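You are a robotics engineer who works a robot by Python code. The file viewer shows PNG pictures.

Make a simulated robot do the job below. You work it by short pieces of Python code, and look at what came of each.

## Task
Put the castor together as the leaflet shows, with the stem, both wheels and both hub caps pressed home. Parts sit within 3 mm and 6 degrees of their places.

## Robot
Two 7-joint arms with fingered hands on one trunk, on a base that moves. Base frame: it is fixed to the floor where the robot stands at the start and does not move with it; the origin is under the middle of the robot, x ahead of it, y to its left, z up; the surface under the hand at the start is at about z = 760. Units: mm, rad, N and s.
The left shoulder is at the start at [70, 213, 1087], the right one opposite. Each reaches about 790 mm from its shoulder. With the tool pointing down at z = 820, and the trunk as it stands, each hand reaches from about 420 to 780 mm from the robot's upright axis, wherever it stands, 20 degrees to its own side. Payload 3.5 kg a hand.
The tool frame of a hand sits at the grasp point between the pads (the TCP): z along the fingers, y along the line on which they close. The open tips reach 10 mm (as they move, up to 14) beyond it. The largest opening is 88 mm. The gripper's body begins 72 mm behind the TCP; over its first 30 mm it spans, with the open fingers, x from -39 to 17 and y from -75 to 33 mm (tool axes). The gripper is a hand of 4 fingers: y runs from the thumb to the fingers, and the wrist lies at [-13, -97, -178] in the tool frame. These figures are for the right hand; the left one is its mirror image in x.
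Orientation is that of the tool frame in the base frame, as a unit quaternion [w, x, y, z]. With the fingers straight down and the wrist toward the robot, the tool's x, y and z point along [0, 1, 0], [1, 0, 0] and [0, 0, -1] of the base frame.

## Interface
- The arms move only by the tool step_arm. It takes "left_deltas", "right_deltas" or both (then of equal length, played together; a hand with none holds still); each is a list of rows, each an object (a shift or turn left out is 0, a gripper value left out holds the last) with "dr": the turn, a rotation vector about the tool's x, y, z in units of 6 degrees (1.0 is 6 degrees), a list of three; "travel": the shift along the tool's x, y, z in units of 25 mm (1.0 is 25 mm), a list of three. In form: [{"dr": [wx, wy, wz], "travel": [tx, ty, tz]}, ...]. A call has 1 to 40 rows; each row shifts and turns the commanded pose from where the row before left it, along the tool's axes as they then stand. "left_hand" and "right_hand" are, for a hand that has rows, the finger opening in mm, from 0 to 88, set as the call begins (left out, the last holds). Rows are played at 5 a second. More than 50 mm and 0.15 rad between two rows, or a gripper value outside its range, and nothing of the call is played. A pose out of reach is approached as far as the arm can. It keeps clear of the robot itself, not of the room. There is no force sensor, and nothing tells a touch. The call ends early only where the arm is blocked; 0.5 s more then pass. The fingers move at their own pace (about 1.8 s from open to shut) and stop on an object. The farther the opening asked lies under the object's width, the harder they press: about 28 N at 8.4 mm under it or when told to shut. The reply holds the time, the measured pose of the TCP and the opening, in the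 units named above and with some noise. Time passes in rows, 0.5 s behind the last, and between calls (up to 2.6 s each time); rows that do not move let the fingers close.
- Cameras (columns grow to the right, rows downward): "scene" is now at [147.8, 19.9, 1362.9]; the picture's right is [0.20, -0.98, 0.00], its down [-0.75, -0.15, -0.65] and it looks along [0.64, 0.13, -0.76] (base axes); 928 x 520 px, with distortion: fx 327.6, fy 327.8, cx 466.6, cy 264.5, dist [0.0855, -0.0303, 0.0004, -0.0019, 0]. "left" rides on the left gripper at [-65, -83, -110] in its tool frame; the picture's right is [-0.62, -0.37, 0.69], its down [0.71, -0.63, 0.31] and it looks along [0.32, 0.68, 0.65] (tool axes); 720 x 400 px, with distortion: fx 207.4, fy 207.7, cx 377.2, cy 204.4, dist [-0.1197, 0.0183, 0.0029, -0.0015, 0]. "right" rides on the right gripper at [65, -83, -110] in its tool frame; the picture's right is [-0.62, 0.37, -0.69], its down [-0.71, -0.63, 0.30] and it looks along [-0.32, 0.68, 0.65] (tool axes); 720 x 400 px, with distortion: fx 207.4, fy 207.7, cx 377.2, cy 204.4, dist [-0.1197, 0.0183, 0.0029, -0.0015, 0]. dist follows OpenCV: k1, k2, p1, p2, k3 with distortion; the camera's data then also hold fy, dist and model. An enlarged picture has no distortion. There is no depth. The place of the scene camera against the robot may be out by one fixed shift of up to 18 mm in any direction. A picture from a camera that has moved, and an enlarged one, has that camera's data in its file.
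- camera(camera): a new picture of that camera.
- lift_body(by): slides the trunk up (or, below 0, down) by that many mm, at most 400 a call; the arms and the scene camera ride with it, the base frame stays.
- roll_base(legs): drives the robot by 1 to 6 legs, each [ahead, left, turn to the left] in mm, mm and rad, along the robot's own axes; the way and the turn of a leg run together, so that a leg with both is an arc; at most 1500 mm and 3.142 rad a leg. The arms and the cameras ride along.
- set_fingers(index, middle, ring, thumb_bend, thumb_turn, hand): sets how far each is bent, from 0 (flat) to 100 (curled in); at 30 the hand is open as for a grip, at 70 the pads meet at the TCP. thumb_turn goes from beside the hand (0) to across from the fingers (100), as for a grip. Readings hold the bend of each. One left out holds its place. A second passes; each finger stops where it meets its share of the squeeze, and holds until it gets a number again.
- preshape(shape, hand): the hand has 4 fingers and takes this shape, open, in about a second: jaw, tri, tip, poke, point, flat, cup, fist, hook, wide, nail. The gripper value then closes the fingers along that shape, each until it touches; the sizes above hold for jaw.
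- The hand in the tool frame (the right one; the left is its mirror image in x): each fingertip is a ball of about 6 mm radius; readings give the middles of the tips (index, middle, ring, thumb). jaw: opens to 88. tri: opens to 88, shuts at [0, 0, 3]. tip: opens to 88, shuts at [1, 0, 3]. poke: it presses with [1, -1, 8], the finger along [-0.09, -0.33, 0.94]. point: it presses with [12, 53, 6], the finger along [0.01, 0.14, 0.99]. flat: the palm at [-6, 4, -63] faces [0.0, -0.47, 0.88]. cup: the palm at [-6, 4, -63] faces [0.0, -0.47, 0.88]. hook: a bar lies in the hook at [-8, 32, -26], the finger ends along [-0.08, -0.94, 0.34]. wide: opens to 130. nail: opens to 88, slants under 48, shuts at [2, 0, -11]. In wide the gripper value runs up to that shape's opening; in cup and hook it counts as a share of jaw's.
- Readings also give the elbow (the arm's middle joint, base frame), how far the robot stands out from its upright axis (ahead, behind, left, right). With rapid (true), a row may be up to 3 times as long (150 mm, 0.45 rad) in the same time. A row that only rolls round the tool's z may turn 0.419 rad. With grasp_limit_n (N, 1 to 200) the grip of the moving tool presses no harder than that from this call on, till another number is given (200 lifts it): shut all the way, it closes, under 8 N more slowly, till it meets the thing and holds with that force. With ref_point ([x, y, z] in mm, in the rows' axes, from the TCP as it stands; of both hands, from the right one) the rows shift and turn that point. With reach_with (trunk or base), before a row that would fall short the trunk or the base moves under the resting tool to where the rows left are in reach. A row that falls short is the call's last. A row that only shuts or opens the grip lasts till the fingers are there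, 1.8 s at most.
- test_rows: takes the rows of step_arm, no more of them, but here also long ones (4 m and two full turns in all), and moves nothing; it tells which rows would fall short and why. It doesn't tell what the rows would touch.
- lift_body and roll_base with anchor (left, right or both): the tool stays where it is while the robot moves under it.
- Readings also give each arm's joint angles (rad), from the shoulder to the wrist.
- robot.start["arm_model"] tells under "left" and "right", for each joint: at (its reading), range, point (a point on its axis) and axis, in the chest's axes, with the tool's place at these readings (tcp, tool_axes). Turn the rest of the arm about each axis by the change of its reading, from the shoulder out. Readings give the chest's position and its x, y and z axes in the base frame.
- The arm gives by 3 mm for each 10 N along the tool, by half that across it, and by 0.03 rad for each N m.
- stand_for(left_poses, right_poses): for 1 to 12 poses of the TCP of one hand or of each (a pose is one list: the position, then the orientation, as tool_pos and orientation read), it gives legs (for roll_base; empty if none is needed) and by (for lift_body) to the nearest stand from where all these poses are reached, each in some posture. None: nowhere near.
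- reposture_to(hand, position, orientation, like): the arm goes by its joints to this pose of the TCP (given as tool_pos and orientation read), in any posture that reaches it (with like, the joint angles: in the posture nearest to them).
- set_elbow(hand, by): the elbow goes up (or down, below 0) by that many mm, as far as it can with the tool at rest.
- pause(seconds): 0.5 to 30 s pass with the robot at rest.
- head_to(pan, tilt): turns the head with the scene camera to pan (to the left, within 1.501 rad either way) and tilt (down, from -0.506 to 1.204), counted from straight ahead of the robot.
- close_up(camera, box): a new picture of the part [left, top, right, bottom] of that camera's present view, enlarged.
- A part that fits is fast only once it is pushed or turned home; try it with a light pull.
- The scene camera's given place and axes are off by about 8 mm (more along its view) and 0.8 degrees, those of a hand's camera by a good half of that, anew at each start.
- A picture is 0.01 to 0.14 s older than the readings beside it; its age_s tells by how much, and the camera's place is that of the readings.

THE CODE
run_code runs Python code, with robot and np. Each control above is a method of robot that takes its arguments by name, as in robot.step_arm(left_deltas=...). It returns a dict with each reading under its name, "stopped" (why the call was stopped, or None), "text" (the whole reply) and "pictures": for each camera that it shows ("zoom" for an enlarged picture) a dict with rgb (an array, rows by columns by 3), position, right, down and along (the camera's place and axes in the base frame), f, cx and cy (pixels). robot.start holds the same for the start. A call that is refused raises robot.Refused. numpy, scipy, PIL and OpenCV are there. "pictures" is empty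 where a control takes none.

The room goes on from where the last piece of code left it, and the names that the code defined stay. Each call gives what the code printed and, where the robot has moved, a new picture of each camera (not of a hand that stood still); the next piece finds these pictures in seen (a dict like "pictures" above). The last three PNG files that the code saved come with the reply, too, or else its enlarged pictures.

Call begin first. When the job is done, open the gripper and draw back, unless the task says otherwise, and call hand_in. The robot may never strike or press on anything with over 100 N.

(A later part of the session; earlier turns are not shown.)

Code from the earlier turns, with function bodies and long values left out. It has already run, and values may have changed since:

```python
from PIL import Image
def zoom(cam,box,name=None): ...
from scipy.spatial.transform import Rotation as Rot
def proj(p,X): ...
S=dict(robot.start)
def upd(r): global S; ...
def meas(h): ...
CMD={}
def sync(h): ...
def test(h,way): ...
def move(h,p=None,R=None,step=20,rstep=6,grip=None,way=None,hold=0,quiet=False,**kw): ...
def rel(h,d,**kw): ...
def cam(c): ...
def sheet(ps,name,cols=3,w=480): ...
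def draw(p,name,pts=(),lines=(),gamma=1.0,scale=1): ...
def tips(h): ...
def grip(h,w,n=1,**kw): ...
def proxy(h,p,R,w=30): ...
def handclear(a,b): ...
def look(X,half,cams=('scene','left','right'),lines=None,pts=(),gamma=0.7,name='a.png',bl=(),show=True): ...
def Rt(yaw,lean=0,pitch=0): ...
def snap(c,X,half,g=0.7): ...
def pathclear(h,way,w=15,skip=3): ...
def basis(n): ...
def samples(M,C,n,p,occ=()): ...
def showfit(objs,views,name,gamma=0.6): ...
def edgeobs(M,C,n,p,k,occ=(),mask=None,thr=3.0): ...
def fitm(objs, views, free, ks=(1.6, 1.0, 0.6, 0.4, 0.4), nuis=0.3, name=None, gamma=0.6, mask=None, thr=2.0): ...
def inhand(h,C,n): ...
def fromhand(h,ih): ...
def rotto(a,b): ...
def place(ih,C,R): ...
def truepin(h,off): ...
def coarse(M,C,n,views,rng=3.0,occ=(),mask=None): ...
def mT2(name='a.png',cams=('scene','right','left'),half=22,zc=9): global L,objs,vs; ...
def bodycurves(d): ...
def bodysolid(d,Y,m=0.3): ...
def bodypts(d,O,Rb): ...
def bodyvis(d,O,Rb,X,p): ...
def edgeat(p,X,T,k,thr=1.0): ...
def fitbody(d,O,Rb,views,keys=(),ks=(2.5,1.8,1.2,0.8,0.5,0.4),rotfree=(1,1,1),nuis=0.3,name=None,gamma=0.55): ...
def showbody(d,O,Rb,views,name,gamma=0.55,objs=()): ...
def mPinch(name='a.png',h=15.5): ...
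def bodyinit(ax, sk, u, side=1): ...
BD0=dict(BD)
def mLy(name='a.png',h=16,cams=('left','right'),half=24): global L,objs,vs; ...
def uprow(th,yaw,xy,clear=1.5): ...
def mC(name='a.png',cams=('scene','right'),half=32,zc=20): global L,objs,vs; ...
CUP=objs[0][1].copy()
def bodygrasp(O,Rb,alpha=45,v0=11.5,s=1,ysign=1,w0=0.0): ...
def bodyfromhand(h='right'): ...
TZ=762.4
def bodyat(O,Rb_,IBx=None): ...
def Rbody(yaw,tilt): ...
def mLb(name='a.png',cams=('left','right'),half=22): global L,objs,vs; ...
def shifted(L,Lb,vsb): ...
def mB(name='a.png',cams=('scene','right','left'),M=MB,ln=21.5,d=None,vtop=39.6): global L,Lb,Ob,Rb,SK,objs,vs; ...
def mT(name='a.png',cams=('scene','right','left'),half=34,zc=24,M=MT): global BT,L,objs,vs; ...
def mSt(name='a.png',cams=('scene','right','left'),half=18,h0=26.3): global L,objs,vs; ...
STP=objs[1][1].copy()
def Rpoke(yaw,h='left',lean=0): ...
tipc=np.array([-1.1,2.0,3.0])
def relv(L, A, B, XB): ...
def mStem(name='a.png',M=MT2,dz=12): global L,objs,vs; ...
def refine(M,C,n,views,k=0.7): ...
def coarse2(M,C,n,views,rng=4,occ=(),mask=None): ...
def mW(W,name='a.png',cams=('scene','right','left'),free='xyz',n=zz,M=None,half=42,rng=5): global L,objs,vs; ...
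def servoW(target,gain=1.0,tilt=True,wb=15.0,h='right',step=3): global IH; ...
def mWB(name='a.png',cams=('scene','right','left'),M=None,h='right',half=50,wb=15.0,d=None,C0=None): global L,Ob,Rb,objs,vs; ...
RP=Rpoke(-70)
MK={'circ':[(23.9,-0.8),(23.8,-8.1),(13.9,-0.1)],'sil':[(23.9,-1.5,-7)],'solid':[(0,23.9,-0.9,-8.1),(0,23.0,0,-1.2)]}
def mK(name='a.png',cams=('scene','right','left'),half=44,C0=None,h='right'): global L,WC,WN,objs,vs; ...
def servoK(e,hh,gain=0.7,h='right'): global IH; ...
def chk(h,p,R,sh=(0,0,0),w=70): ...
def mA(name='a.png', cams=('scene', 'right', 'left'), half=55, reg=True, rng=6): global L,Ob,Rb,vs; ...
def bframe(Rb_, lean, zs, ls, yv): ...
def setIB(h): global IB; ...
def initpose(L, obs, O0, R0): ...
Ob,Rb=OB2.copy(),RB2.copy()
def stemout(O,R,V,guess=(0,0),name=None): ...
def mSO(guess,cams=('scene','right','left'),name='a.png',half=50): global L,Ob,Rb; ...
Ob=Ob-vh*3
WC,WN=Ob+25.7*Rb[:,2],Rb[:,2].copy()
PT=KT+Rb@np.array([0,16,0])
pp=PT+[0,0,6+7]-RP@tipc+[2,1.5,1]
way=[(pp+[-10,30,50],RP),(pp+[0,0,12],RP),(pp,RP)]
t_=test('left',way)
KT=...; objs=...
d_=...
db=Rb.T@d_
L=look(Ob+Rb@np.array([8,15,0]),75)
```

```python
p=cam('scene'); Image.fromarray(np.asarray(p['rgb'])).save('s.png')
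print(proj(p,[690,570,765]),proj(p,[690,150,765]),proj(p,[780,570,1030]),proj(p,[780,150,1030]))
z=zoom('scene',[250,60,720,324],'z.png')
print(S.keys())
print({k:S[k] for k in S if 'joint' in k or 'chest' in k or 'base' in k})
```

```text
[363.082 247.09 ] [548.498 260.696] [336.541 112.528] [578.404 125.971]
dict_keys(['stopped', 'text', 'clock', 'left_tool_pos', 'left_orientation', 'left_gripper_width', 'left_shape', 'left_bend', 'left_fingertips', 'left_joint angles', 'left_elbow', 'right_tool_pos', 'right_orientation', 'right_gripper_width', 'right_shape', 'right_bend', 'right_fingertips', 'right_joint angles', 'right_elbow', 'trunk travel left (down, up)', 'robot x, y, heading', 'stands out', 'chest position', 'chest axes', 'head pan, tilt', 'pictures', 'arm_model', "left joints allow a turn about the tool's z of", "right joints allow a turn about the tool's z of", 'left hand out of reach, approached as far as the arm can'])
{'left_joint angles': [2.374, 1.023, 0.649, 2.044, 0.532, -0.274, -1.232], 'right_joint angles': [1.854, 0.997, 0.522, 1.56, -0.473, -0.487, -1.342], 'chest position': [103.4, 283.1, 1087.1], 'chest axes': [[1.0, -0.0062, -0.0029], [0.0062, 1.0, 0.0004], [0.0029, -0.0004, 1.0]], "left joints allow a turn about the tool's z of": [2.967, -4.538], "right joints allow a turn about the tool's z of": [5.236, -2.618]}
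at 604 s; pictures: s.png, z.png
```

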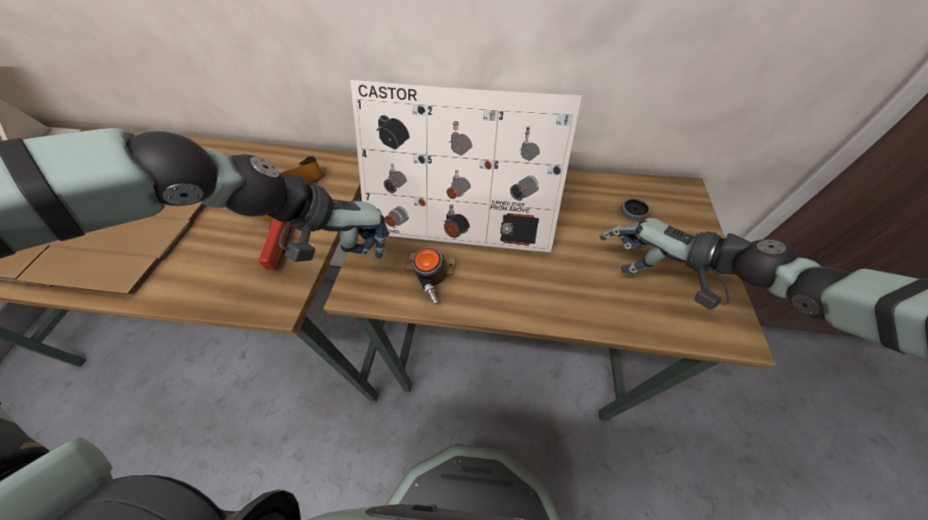

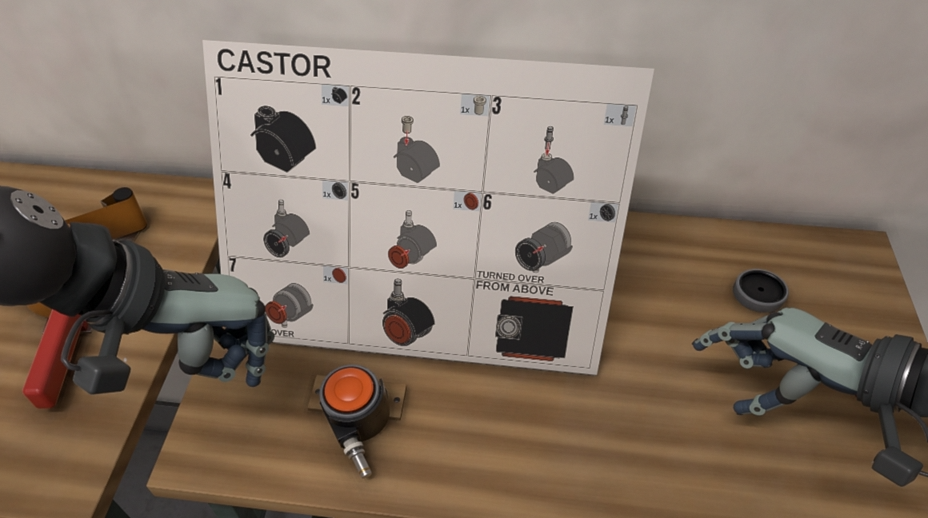

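```python
L=look(Ob+Rb@np.array([20.7,55,0]),28,name='a.png')
p=cam('scene')
z=zoom('scene',[420,200,492,240],'b.png')
for al in (45,55,60,65):
    pg,Rg=bodygrasp(Ob,Rb,al,11.5,w0=2)
    print(al,pg.round(1),chk('right',pg,Rg))
    for yaw in (0,20,40,60):
        Ru=Rbody(yaw,0);Ou=np.array([633,435,TZ+17+20.9])-Ru@[12.5,0,-1]
        p2,R2=bodygrasp(Ou,Ru,al,11.5,w0=2);print('   ',yaw,p2.round(0),chk('right',p2,R2))
print(TZ,STP,CUP)
```

```text
45 [600.7 405.  791.7] (0.0, 0.49, [29.0, 83.0])
    0 [620. 432. 812.] (0.0, 0.63, [46.0, 35.0])
    20 [622. 428. 812.] (0.0, 0.63, [46.0, 26.0])
    40 [625. 424. 812.] (0.0, 0.53, [46.0, 23.0])
    60 [629. 422. 812.] (0.002, 0.23, [46.0, 23.0])
55 [600.7 405.  791.7] (0.001, 0.49, [32.0, 82.0])
    0 [620. 432. 812.] (0.002, 0.69, [40.0, 32.0])
    20 [622. 428. 812.] (0.0, 0.68, [40.0, 23.0])
    40 [625. 424. 812.] (0.001, 0.53, [40.0, 19.0])
    60 [629. 422. 812.] (0.163, 0.11, [40.0, -3.0])
60 [600.7 405.  791.7] (0.0, 0.49, [33.0, 82.0])
    0 [620. 432. 812.] (0.002, 0.72, [36.0, 30.0])
    20 [622. 428. 812.] (0.001, 0.69, [36.0, 21.0])
    40 [625. 424. 812.] (0.002, 0.52, [36.0, 17.0])
    60 [629. 422. 812.] (0.171, 0.06, [36.0, -15.0])
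65 [600.7 405.  791.7] (0.0, 0.46, [34.0, 81.0])
    0 [620. 432. 812.] (0.002, 0.73, [33.0, 28.0])
    20 [622. 428. 812.] (0.001, 0.7, [33.0, 20.0])
    40 [625. 424. 812.] (0.0, 0.51, [33.0, 16.0])
    60 [629. 422. 812.] (0.126, 0.22, [33.0, -27.0])
762.4 [648.64  114.431 852.531] [634.845 435.09  780.414]
at 604 s; pictures: a.png, b.png
```

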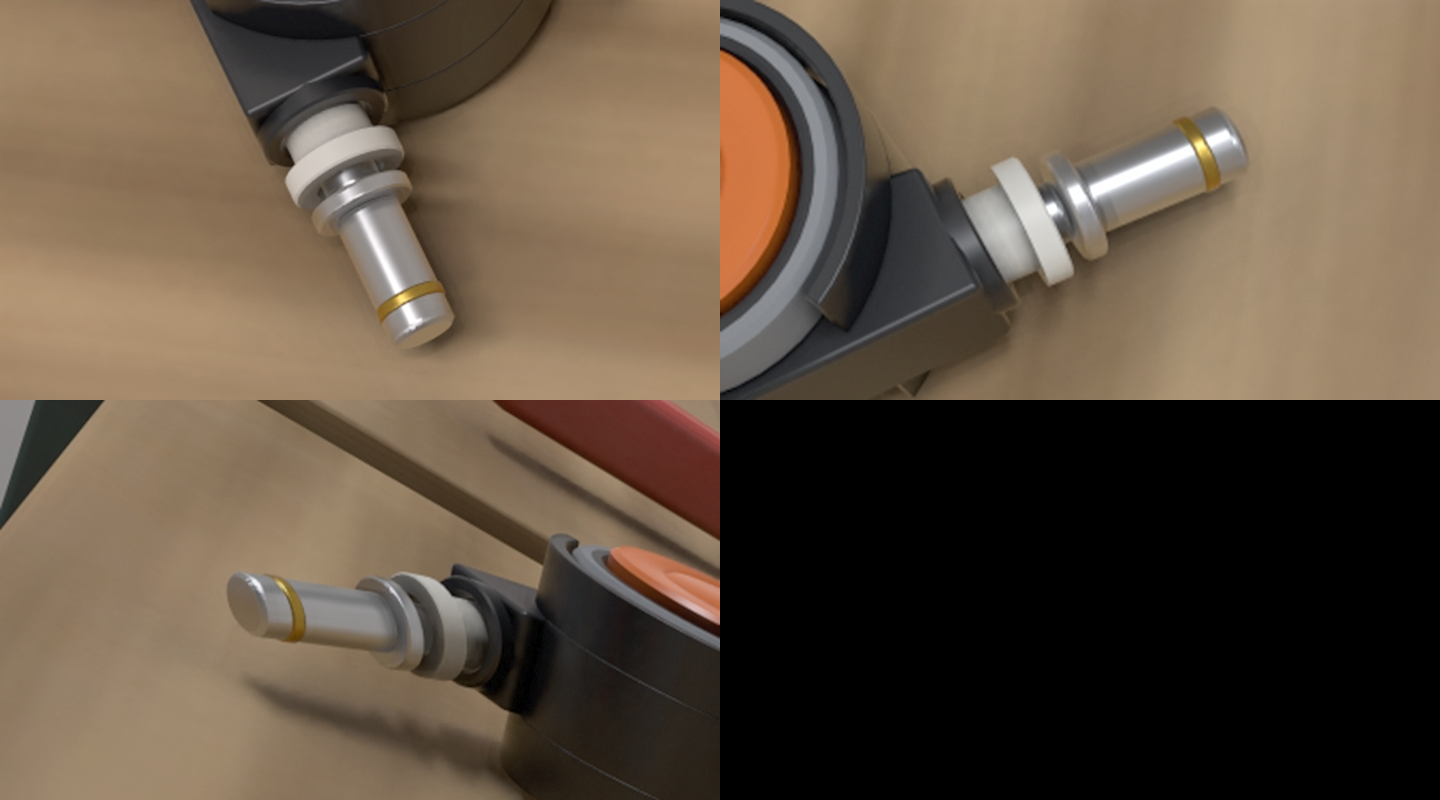

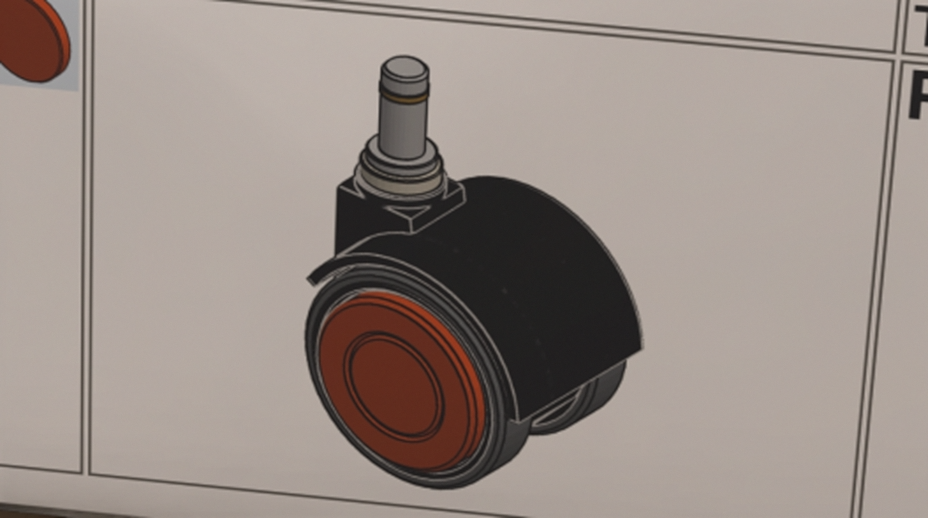

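```python
mA('a.png')
print(Ob,Rb.T.round(3))
AL=55
pg,Rg=bodygrasp(Ob,Rb,AL,11.5,w0=2)
pre=pg-Rg[:,2]*60
sync('left')
way=[(np.array([600,200,900.]),Rt(80,-10)),(pre+[0,-40,25],Rg),(pre,Rg)]
print(pathclear('right',way,80,0)); print(test('right',way))
print(handclear(proxy('right',pre,Rg,80),proxy('left',*meas('left'),0)),handclear(proxy('right',pg,Rg,80),proxy('left',*meas('left'),0)))
print(pre,pg,pg+Rg@[-13,-97,-178])
```

```text
body O [610.21 410.42 790.94] u [-0.519  0.847 -0.116] v [-0.846 -0.528 -0.074] w [-0.124  0.06   0.99 ] inl 386 / 535 shifts [[0.4, -0.4, 0.2], [-0.9, 0.2, -0.5], [0.5, 0.2, 0.3]]
[610.208 410.421 790.938] [[-0.519  0.847 -0.116]
 [-0.846 -0.528 -0.074]
 [-0.124  0.06   0.99 ]]
[[40.0, 48.0], [87.0, 115.0], [62.0, 117.0]]
every row is in reach
right fingertips at the last pose, as now bent (base frame): [[550.0, 420.0, 834.0], [549.0, 379.0, 875.0], [555.0, 381.0, 890.0], [586.0, 359.0, 843.0]]
35.51490628629064 50.68057482549901
[565.27  388.827 838.256] [600.49  404.045 792.125] [554.386 282.805 948.45 ]
at 604 s; pictures: scene, a.png
```

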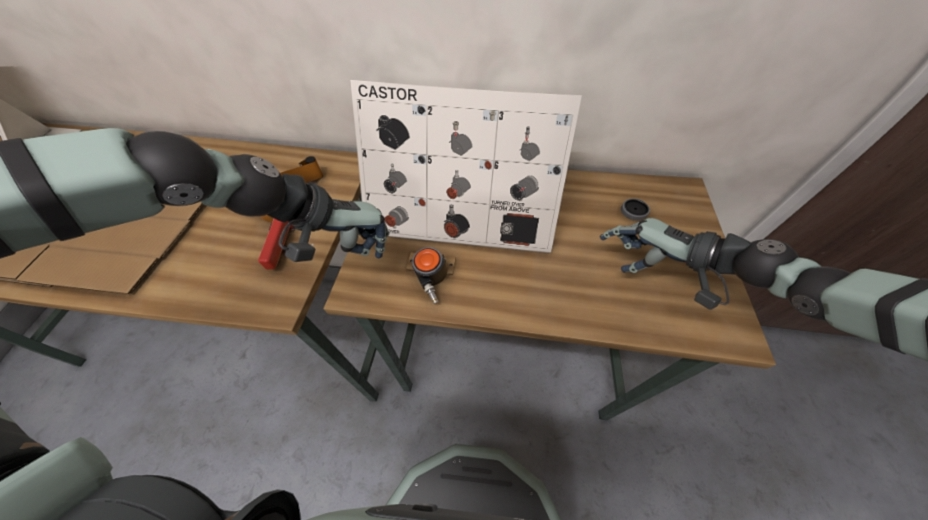

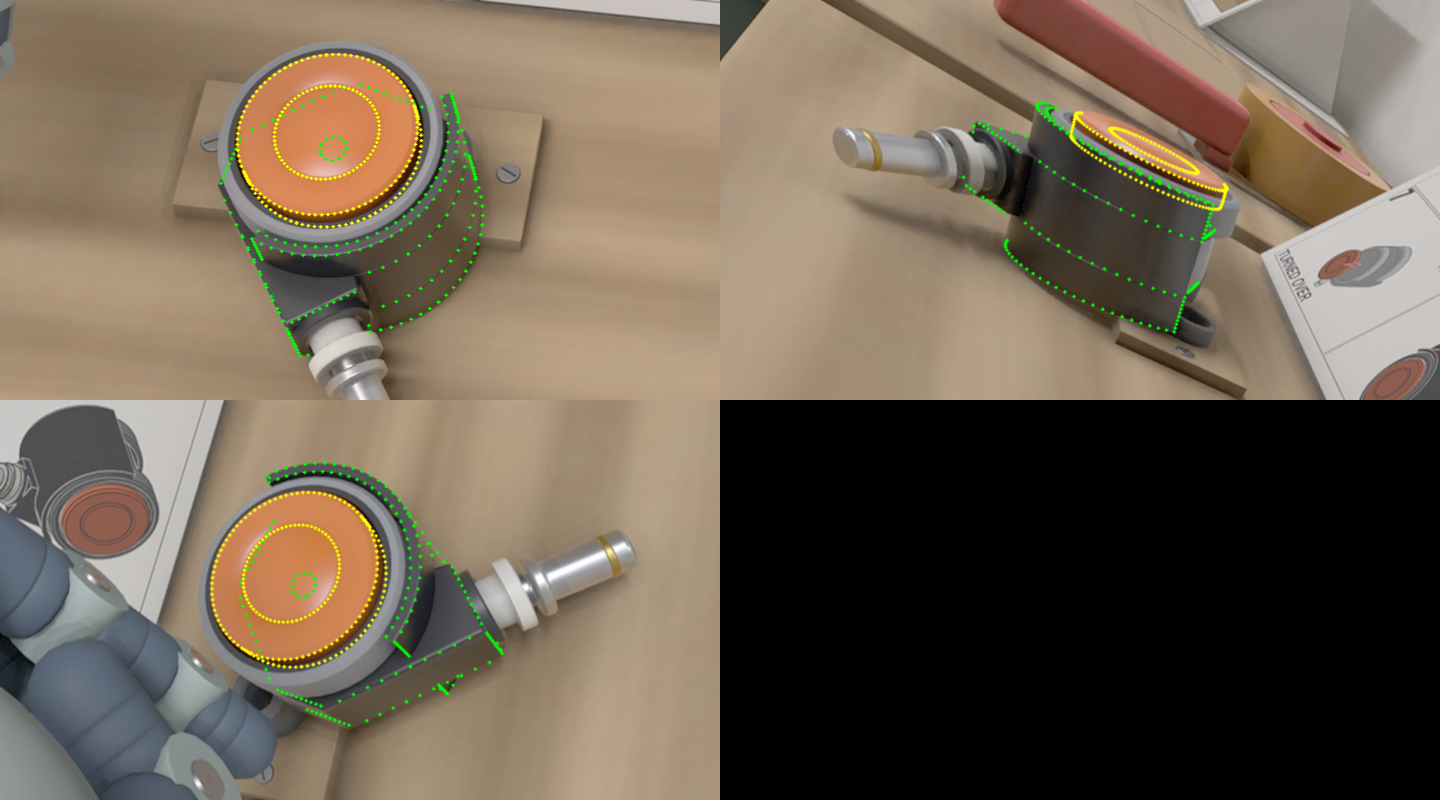

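```python
move('right',way=way[:1])
upd(robot.preshape(shape='tri',hand='right'))
move('right',way=way[1:],grip=80,hold=1)
print(S['right_fingertips'])
move('right',pg-Rg[:,2]*25,Rg,step=8,hold=1)
print((tips('right')-Ob)@Rb)
L=look(Ob+Rb@np.array([0,12,12]),70,bl=['right'])
```

```text
right pos [598.8 200.6 900.7] err [-1.2  0.6  0.7] roterr(base,deg) [-0.13 -0.01 -0.38] w 59.5
right pos [567.5 388.7 838.5] err [ 2.23  -0.127  0.244] roterr(base,deg) [-0.05 -0.14 -0.15] w 80.9
[[6.4, 46.3, 3.3], [-6.8, 45.7, 3.8], [-21.5, -6.2, -45.7], [-0.4, -46.8, 2.6]]
right pos [587.1 398.  813.3] err [1.285 0.296 1.954] roterr(base,deg) [-0.05 -0.14 -0.15] w 80.9
[[ 45.151  27.671  17.794]
 [ 44.538  16.583  24.972]
 [ -7.214  33.135  74.04 ]
 [-47.952  22.752  22.474]]
at 613 s; pictures: scene, right, a.png
```

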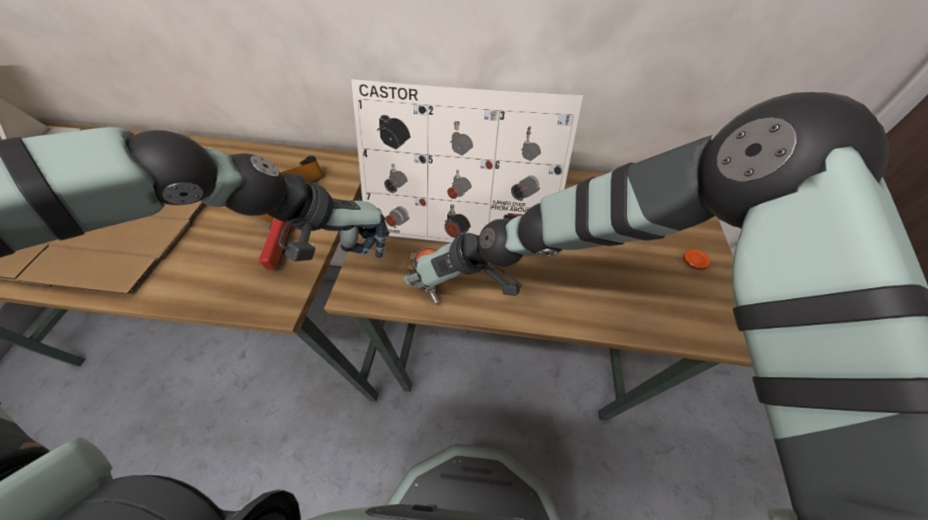

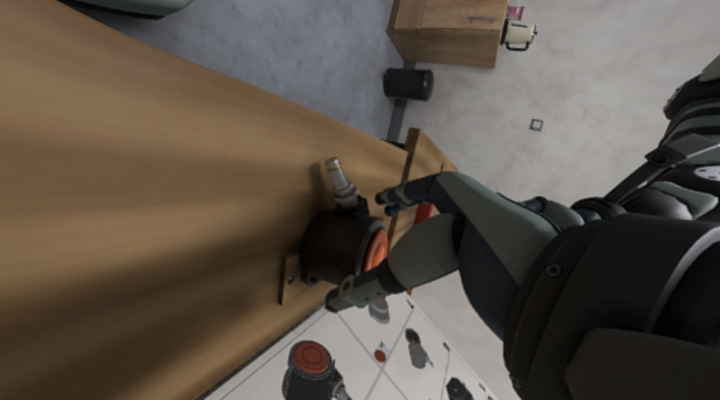

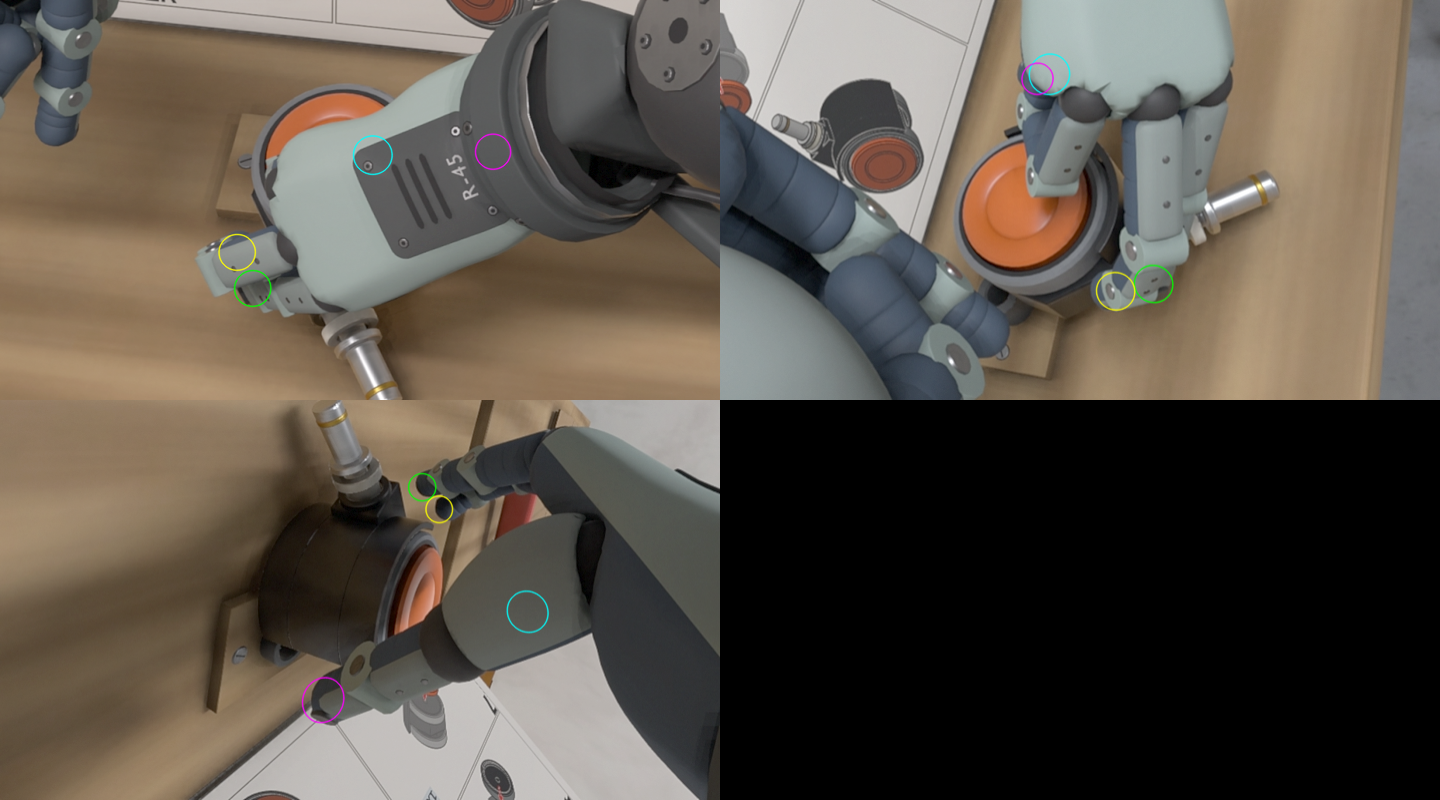

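```python
pg2=pg+Rb[:,1]*2.0
move('right',pg2-Rg[:,2]*8,Rg,step=5,hold=1)
print((tips('right')-Ob)@Rb)
L=look(Ob+Rb@np.array([0,8,16]),50,bl=['right'])
```

```text
right pos [595.1 402.8 799.4] err [0.998 1.84  1.272] roterr(base,deg) [-0.05 -0.14 -0.15] w 80.9
[[ 46.688  19.398   3.322]
 [ 46.074   8.31   10.5  ]
 [ -5.678  24.862  59.568]
 [-46.415  14.479   8.002]]
at 614 s; pictures: scene, right, a.png
```

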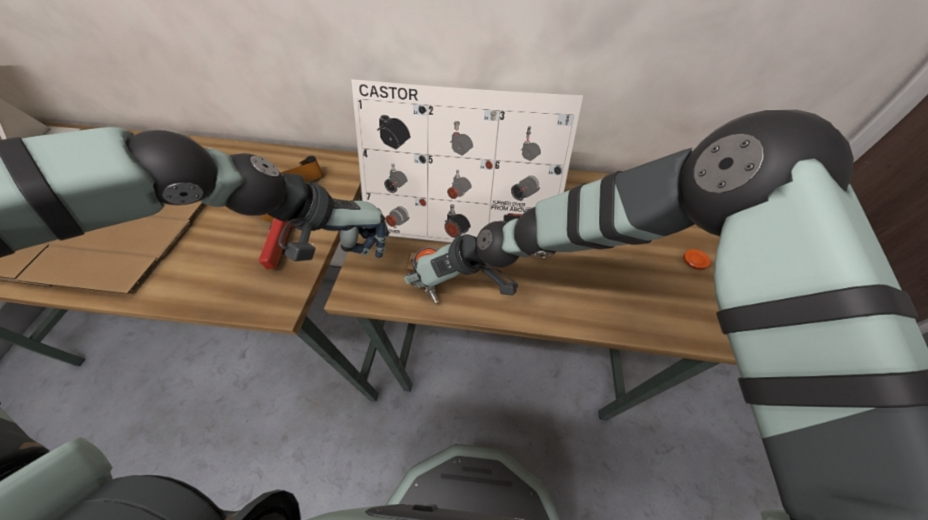

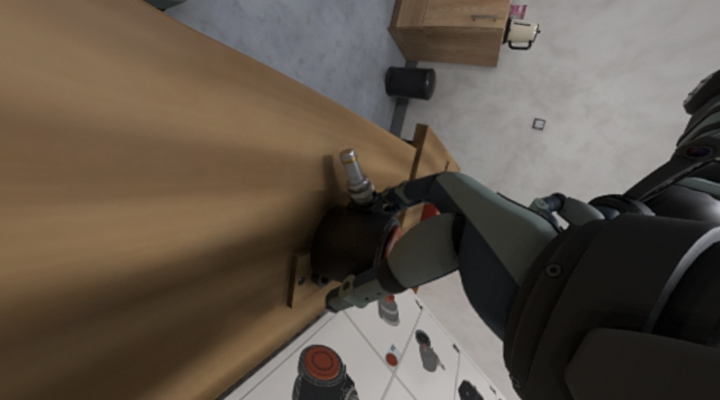

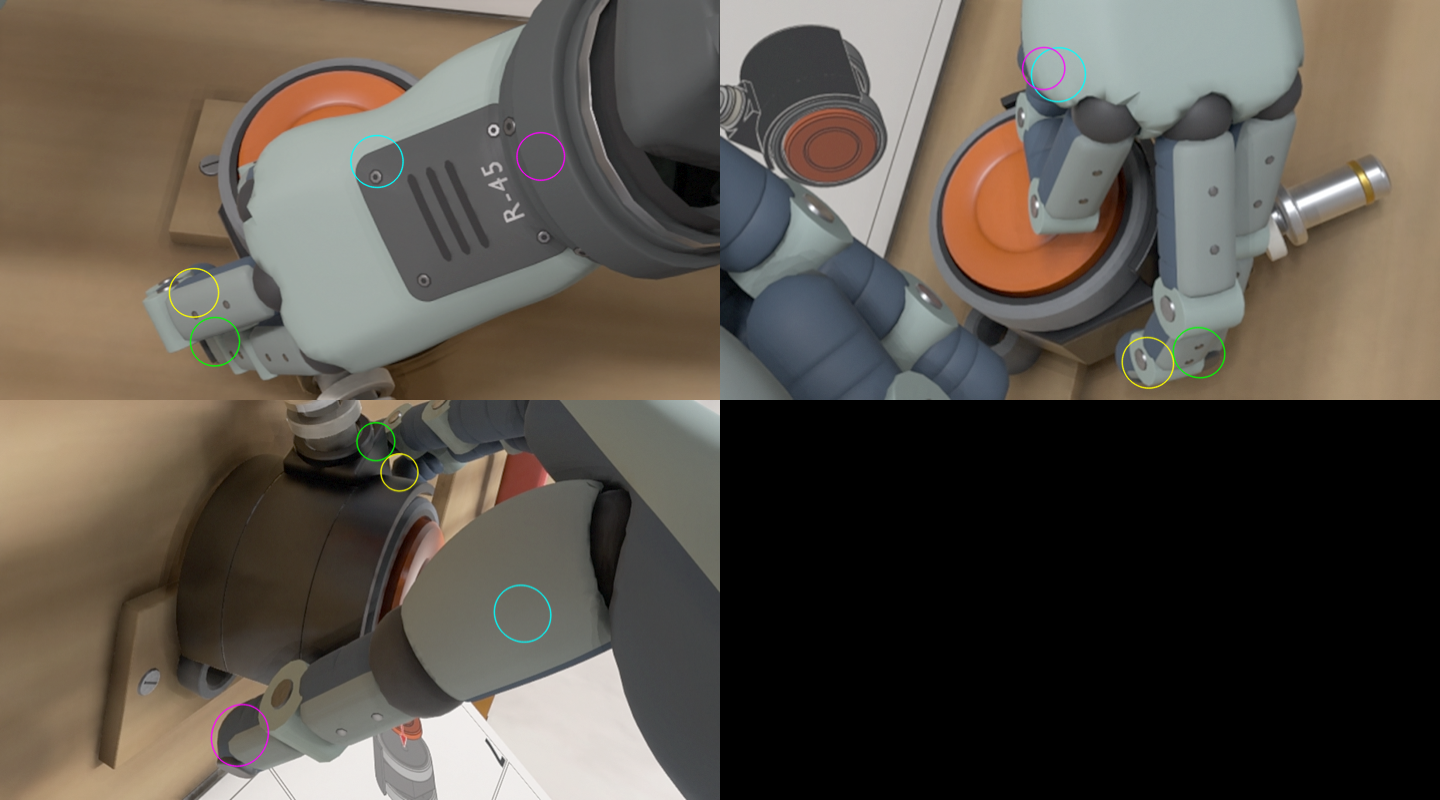

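```python
move('right',pg2-Rg[:,2]*0.5,Rg,step=3,hold=1)
print((tips('right')-Ob)@Rb)
O_s,R_s=Ob.copy(),Rb.copy()
mA('a.png',reg=False,half=50)
print(Ob-O_s,np.degrees(Rot.from_matrix(Rb@R_s.T).as_rotvec()))
```

```text
right pos [599.4 403.  792.6] err [0.896 0.138 0.238] roterr(base,deg) [-0.04 -0.03 -0.25] w 80.9
[[ 45.431  16.095  -3.885]
 [ 44.793   4.995   3.274]
 [ -6.98   21.546  52.32 ]
 [-47.685  11.318   0.696]]
body O [610.14 409.63 791.38] u [-0.488  0.864 -0.125] v [-0.865 -0.498 -0.059] w [-0.113  0.08   0.99 ] inl 230 / 382 shifts [[-0.0, 0.1, -0.0], [0.2, -0.1, 0.3], [-0.1, -0.0, -0.2]]
[-0.07  -0.793  0.439] [-0.872  0.514 -2.089]
at 615 s; pictures: scene, right, a.png
```

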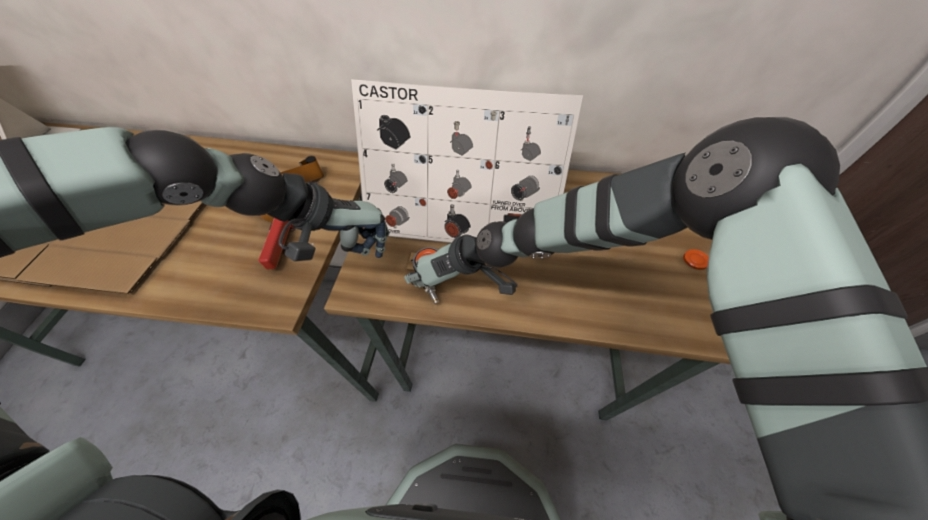

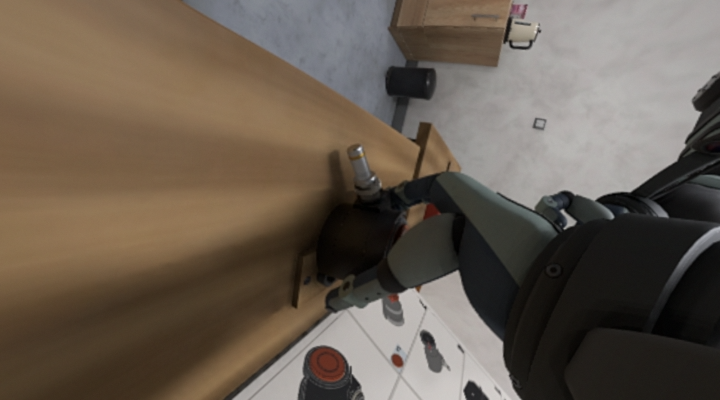

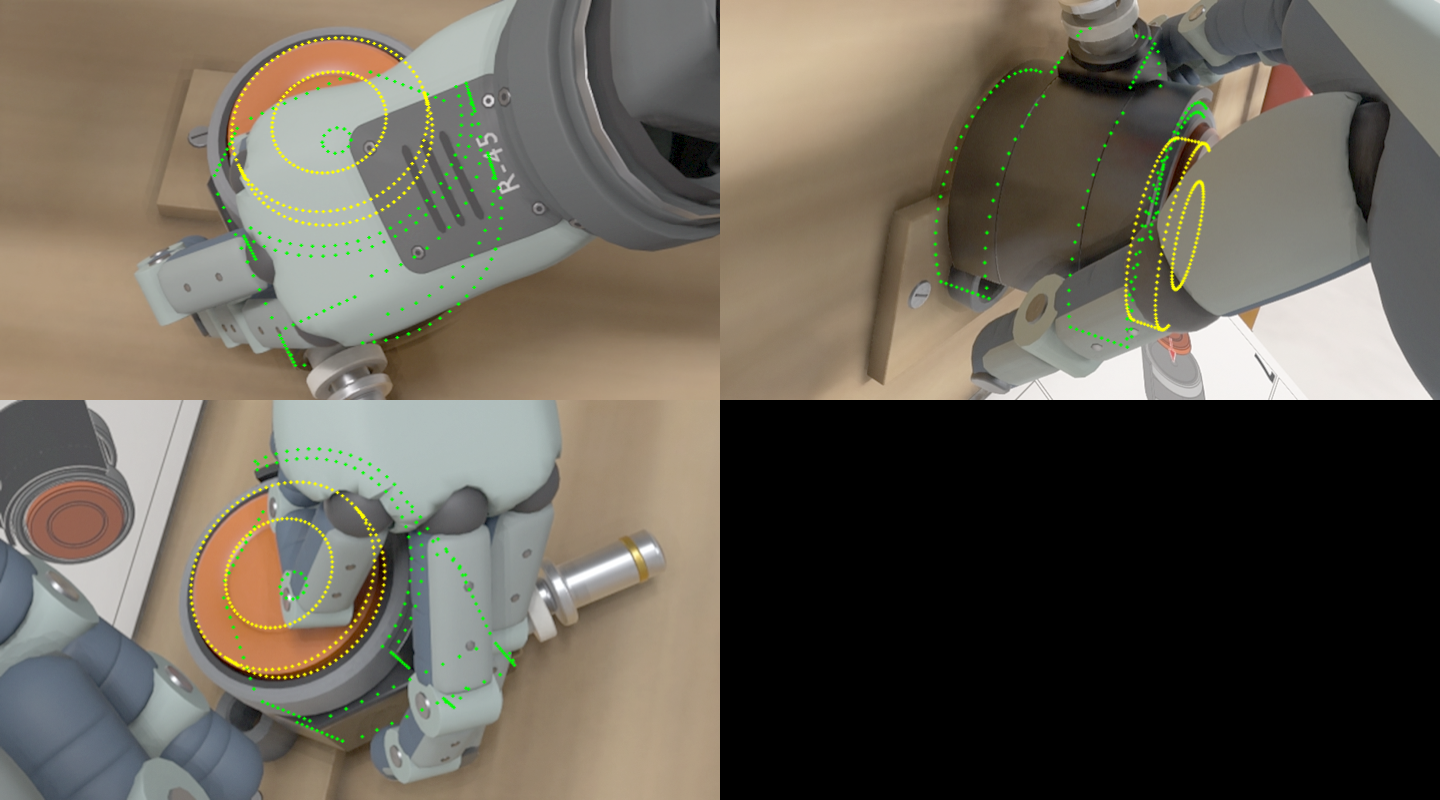

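```python
Ob,Rb=O_s.copy(),R_s.copy()
rel('right',Rb@np.array([0.8,0,0.7]),step=2,hold=1)
grip('right',70,2,grasp_limit_n=6)
print((tips('right')-Ob)@Rb)
grip('right',0,1,grasp_limit_n=6)
grip('right',0,3,grasp_limit_n=6)
print((tips('right')-Ob)@Rb)
L=look(Ob+Rb@np.array([0,15,8]),60,show=False)
showbody(BD0,Ob,Rb,list(L.values()),'a.png',objs=[(MK,Ob+28.5*Rb[:,2],Rb[:,2])])
```

```text
right pos [599.6 402.1 794.3] err [ 1.598 -1.482  1.338] roterr(base,deg) [-0.05 -0.14 -0.15] w 80.9
right w 72.6 [[6.7, 41.1, 4.0], [-6.9, 40.8, 2.9], [-20.9, -5.2, -46.8], [-0.1, -41.1, 3.4]] [38.0, 38.0, 95.0, 37.0, 98.0]
[[ 39.154  16.195  -3.065]
 [ 38.845   5.698   5.652]
 [ -7.006  22.923  54.469]
 [-43.05   11.19    1.51 ]]
right w 62.9 [[6.7, 36.9, 4.0], [-7.2, 36.8, 3.3], [-21.6, -5.8, -47.5], [0.3, -37.8, 3.0]] [41.0, 42.0, 96.0, 41.0, 99.0]
right w 61.0 [[7.1, 36.9, 4.0], [-7.0, 36.0, 2.9], [-20.5, -6.3, -52.8], [0.9, -37.2, 2.4]] [42.0, 43.0, 100.0, 42.0, 99.0]
[[ 34.998  16.404  -3.391]
 [ 34.089   5.499   5.614]
 [ -8.041  26.571  59.046]
 [-39.102  12.443   1.64 ]]
at 619 s; pictures: scene, right, a.png
```

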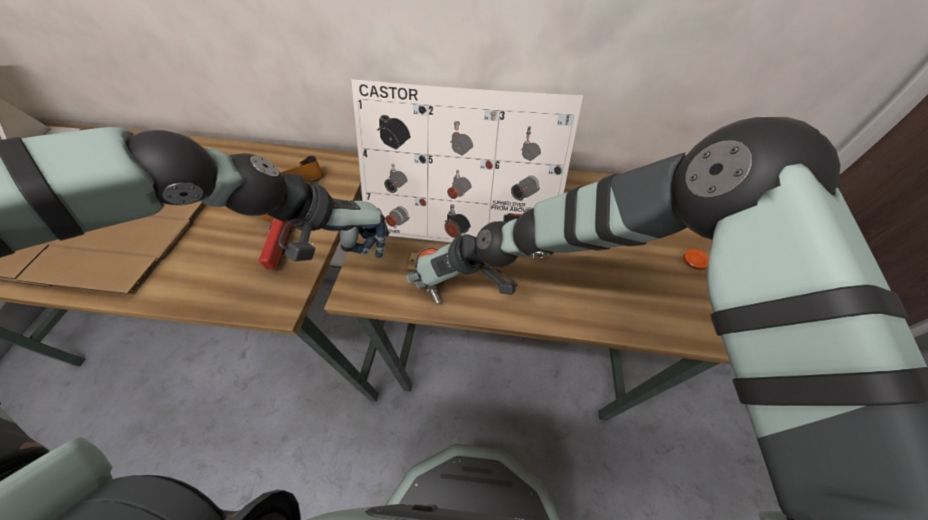

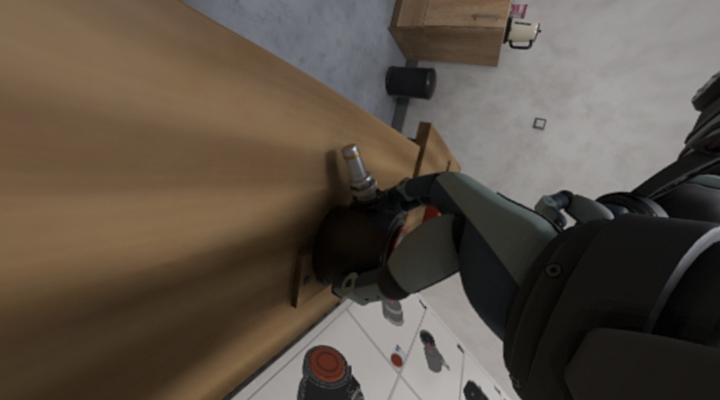

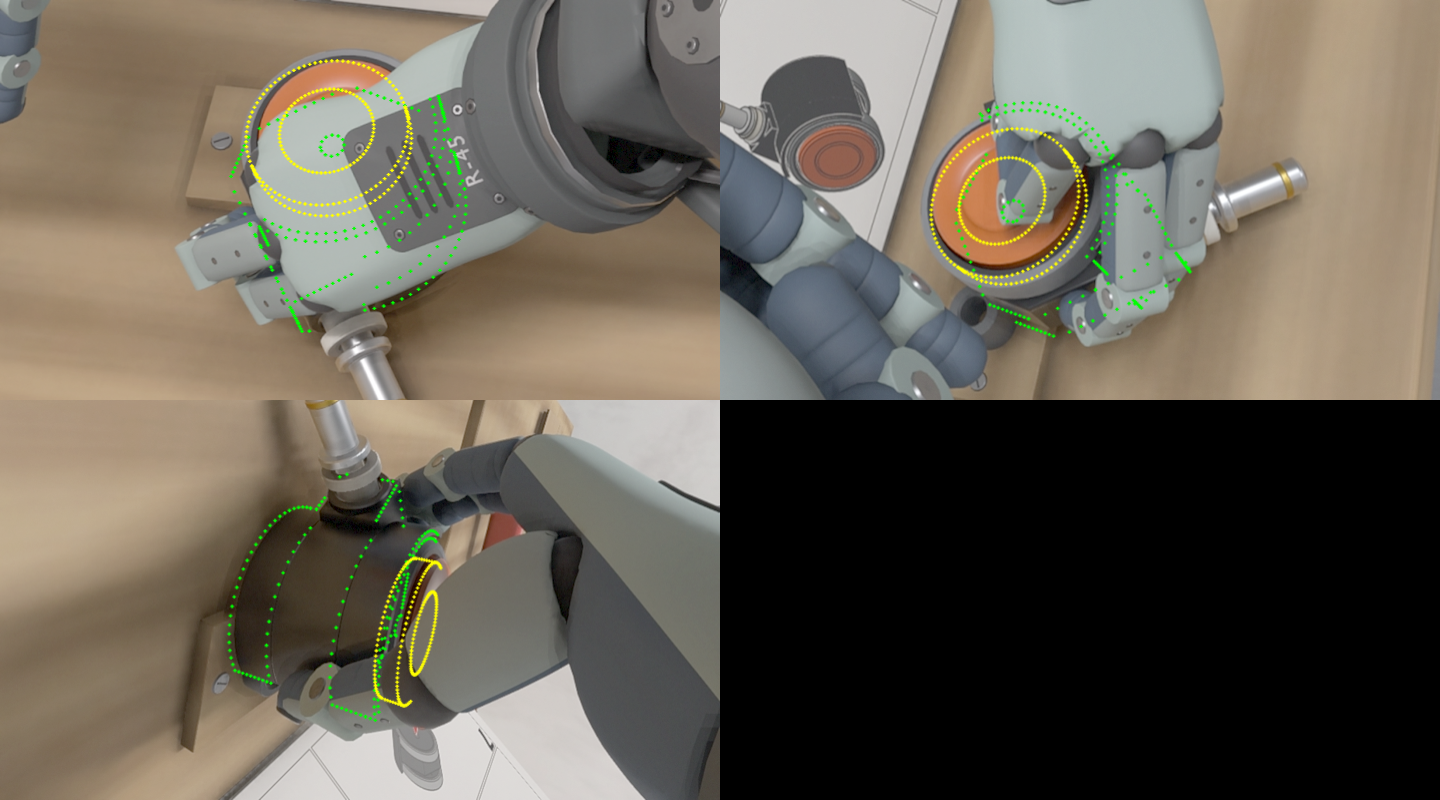

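```python
Ob=Ob-2.6*Rb[:,0]
setIB('right')
def rotu(deg): return Rot.from_rotvec(Rb[:,0]*np.radians(deg)).as_matrix()
print((rotu(10)@Rb).T.round(2))
pc,Rc=CMD['right']
way=[(pc+[0,0,6],rotu(2)@Rc),(pc+[0,0,24],rotu(12)@Rc)]
print(test('right',way)[:40])
move('right',way=way,step=4,rstep=2,hold=1)
print(S['right_fingertips'])
Ob,Rb=bodyfromhand()
L=look(Ob+Rb@np.array([0,15,8]),65,show=False)
showbody(BD0,Ob,Rb,list(L.values()),'a.png',objs=[(MK,Ob+28.5*Rb[:,2],Rb[:,2])])
```

```text
in hand [-8.3 -0.7 10.8] change [0.7 1.  0.2] [ 44.3 -53.6 -84.5]
[[-0.52  0.85 -0.12]
 [-0.85 -0.51  0.1 ]
 [ 0.02  0.15  0.99]]
every row is in reach
right fingertips a
right pos [600.6 403.8 818. ] err [2.598 0.218 1.038] roterr(base,deg) [-0.04 -0.15 -0.29] w 61.0
[[7.1, 36.9, 4.0], [-7.0, 36.0, 2.9], [-20.9, -3.9, -54.6], [0.9, -37.2, 2.4]]
at 620 s; pictures: scene, right, a.png
```

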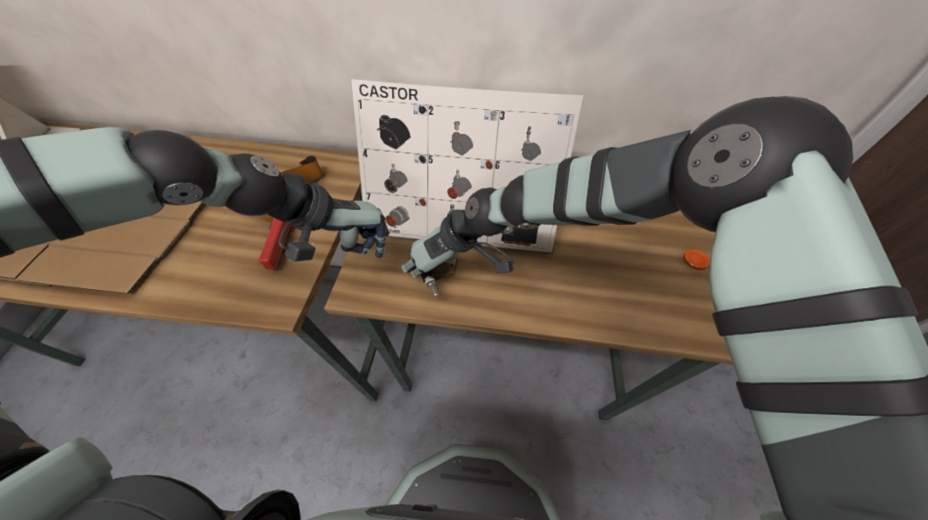

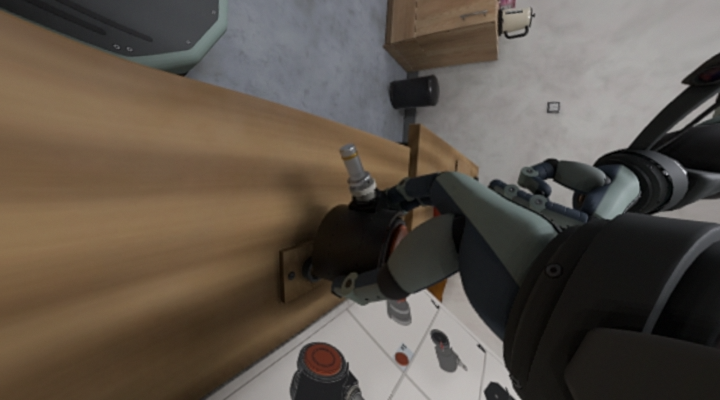

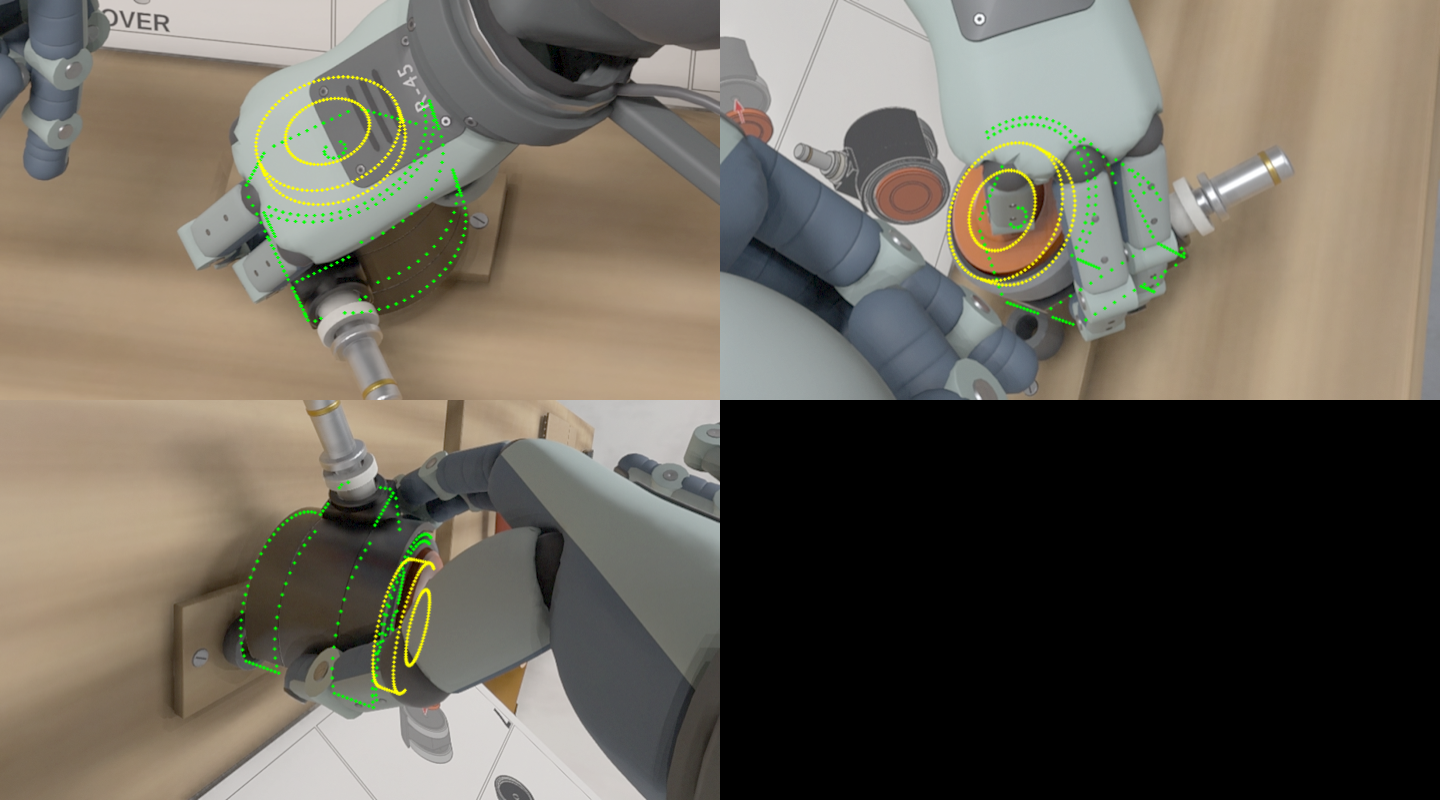

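```python
way=[bodyat([612,400,832],Rbody(110,70)),bodyat([608,365,828],Rbody(70,55)),bodyat([600,320,815],Rbody(25,45))]
print(pathclear('right',way,60,3));t_=test('right',way);print(t_[:60])
if t_.startswith('every'):
    move('right',way=way,step=8,rstep=3.5,hold=1)
    print(S['right_fingertips'])
    Ob,Rb=bodyfromhand()
    L=look(Ob+Rb@np.array([0,20,8]),70,show=False)
    showbody(BD0,Ob,Rb,list(L.values()),'a.png',objs=[(MK,Ob+28.5*Rb[:,2],Rb[:,2])])
```

```text
[[60.0, 98.0], [90.0, 91.0], [79.0, 67.0]]
every row is in reach
right fingertips at the last pose, as 
right pos [599.4 326.5 827.7] err [1.434 0.468 0.658] roterr(base,deg) [ 0.02 -0.12 -0.31] w 60.0
[[7.1, 36.9, 4.0], [-7.0, 36.0, 2.9], [-20.9, -3.9, -54.6], [1.5, -37.0, 2.4]]
at 628 s; pictures: scene, right, a.png
```

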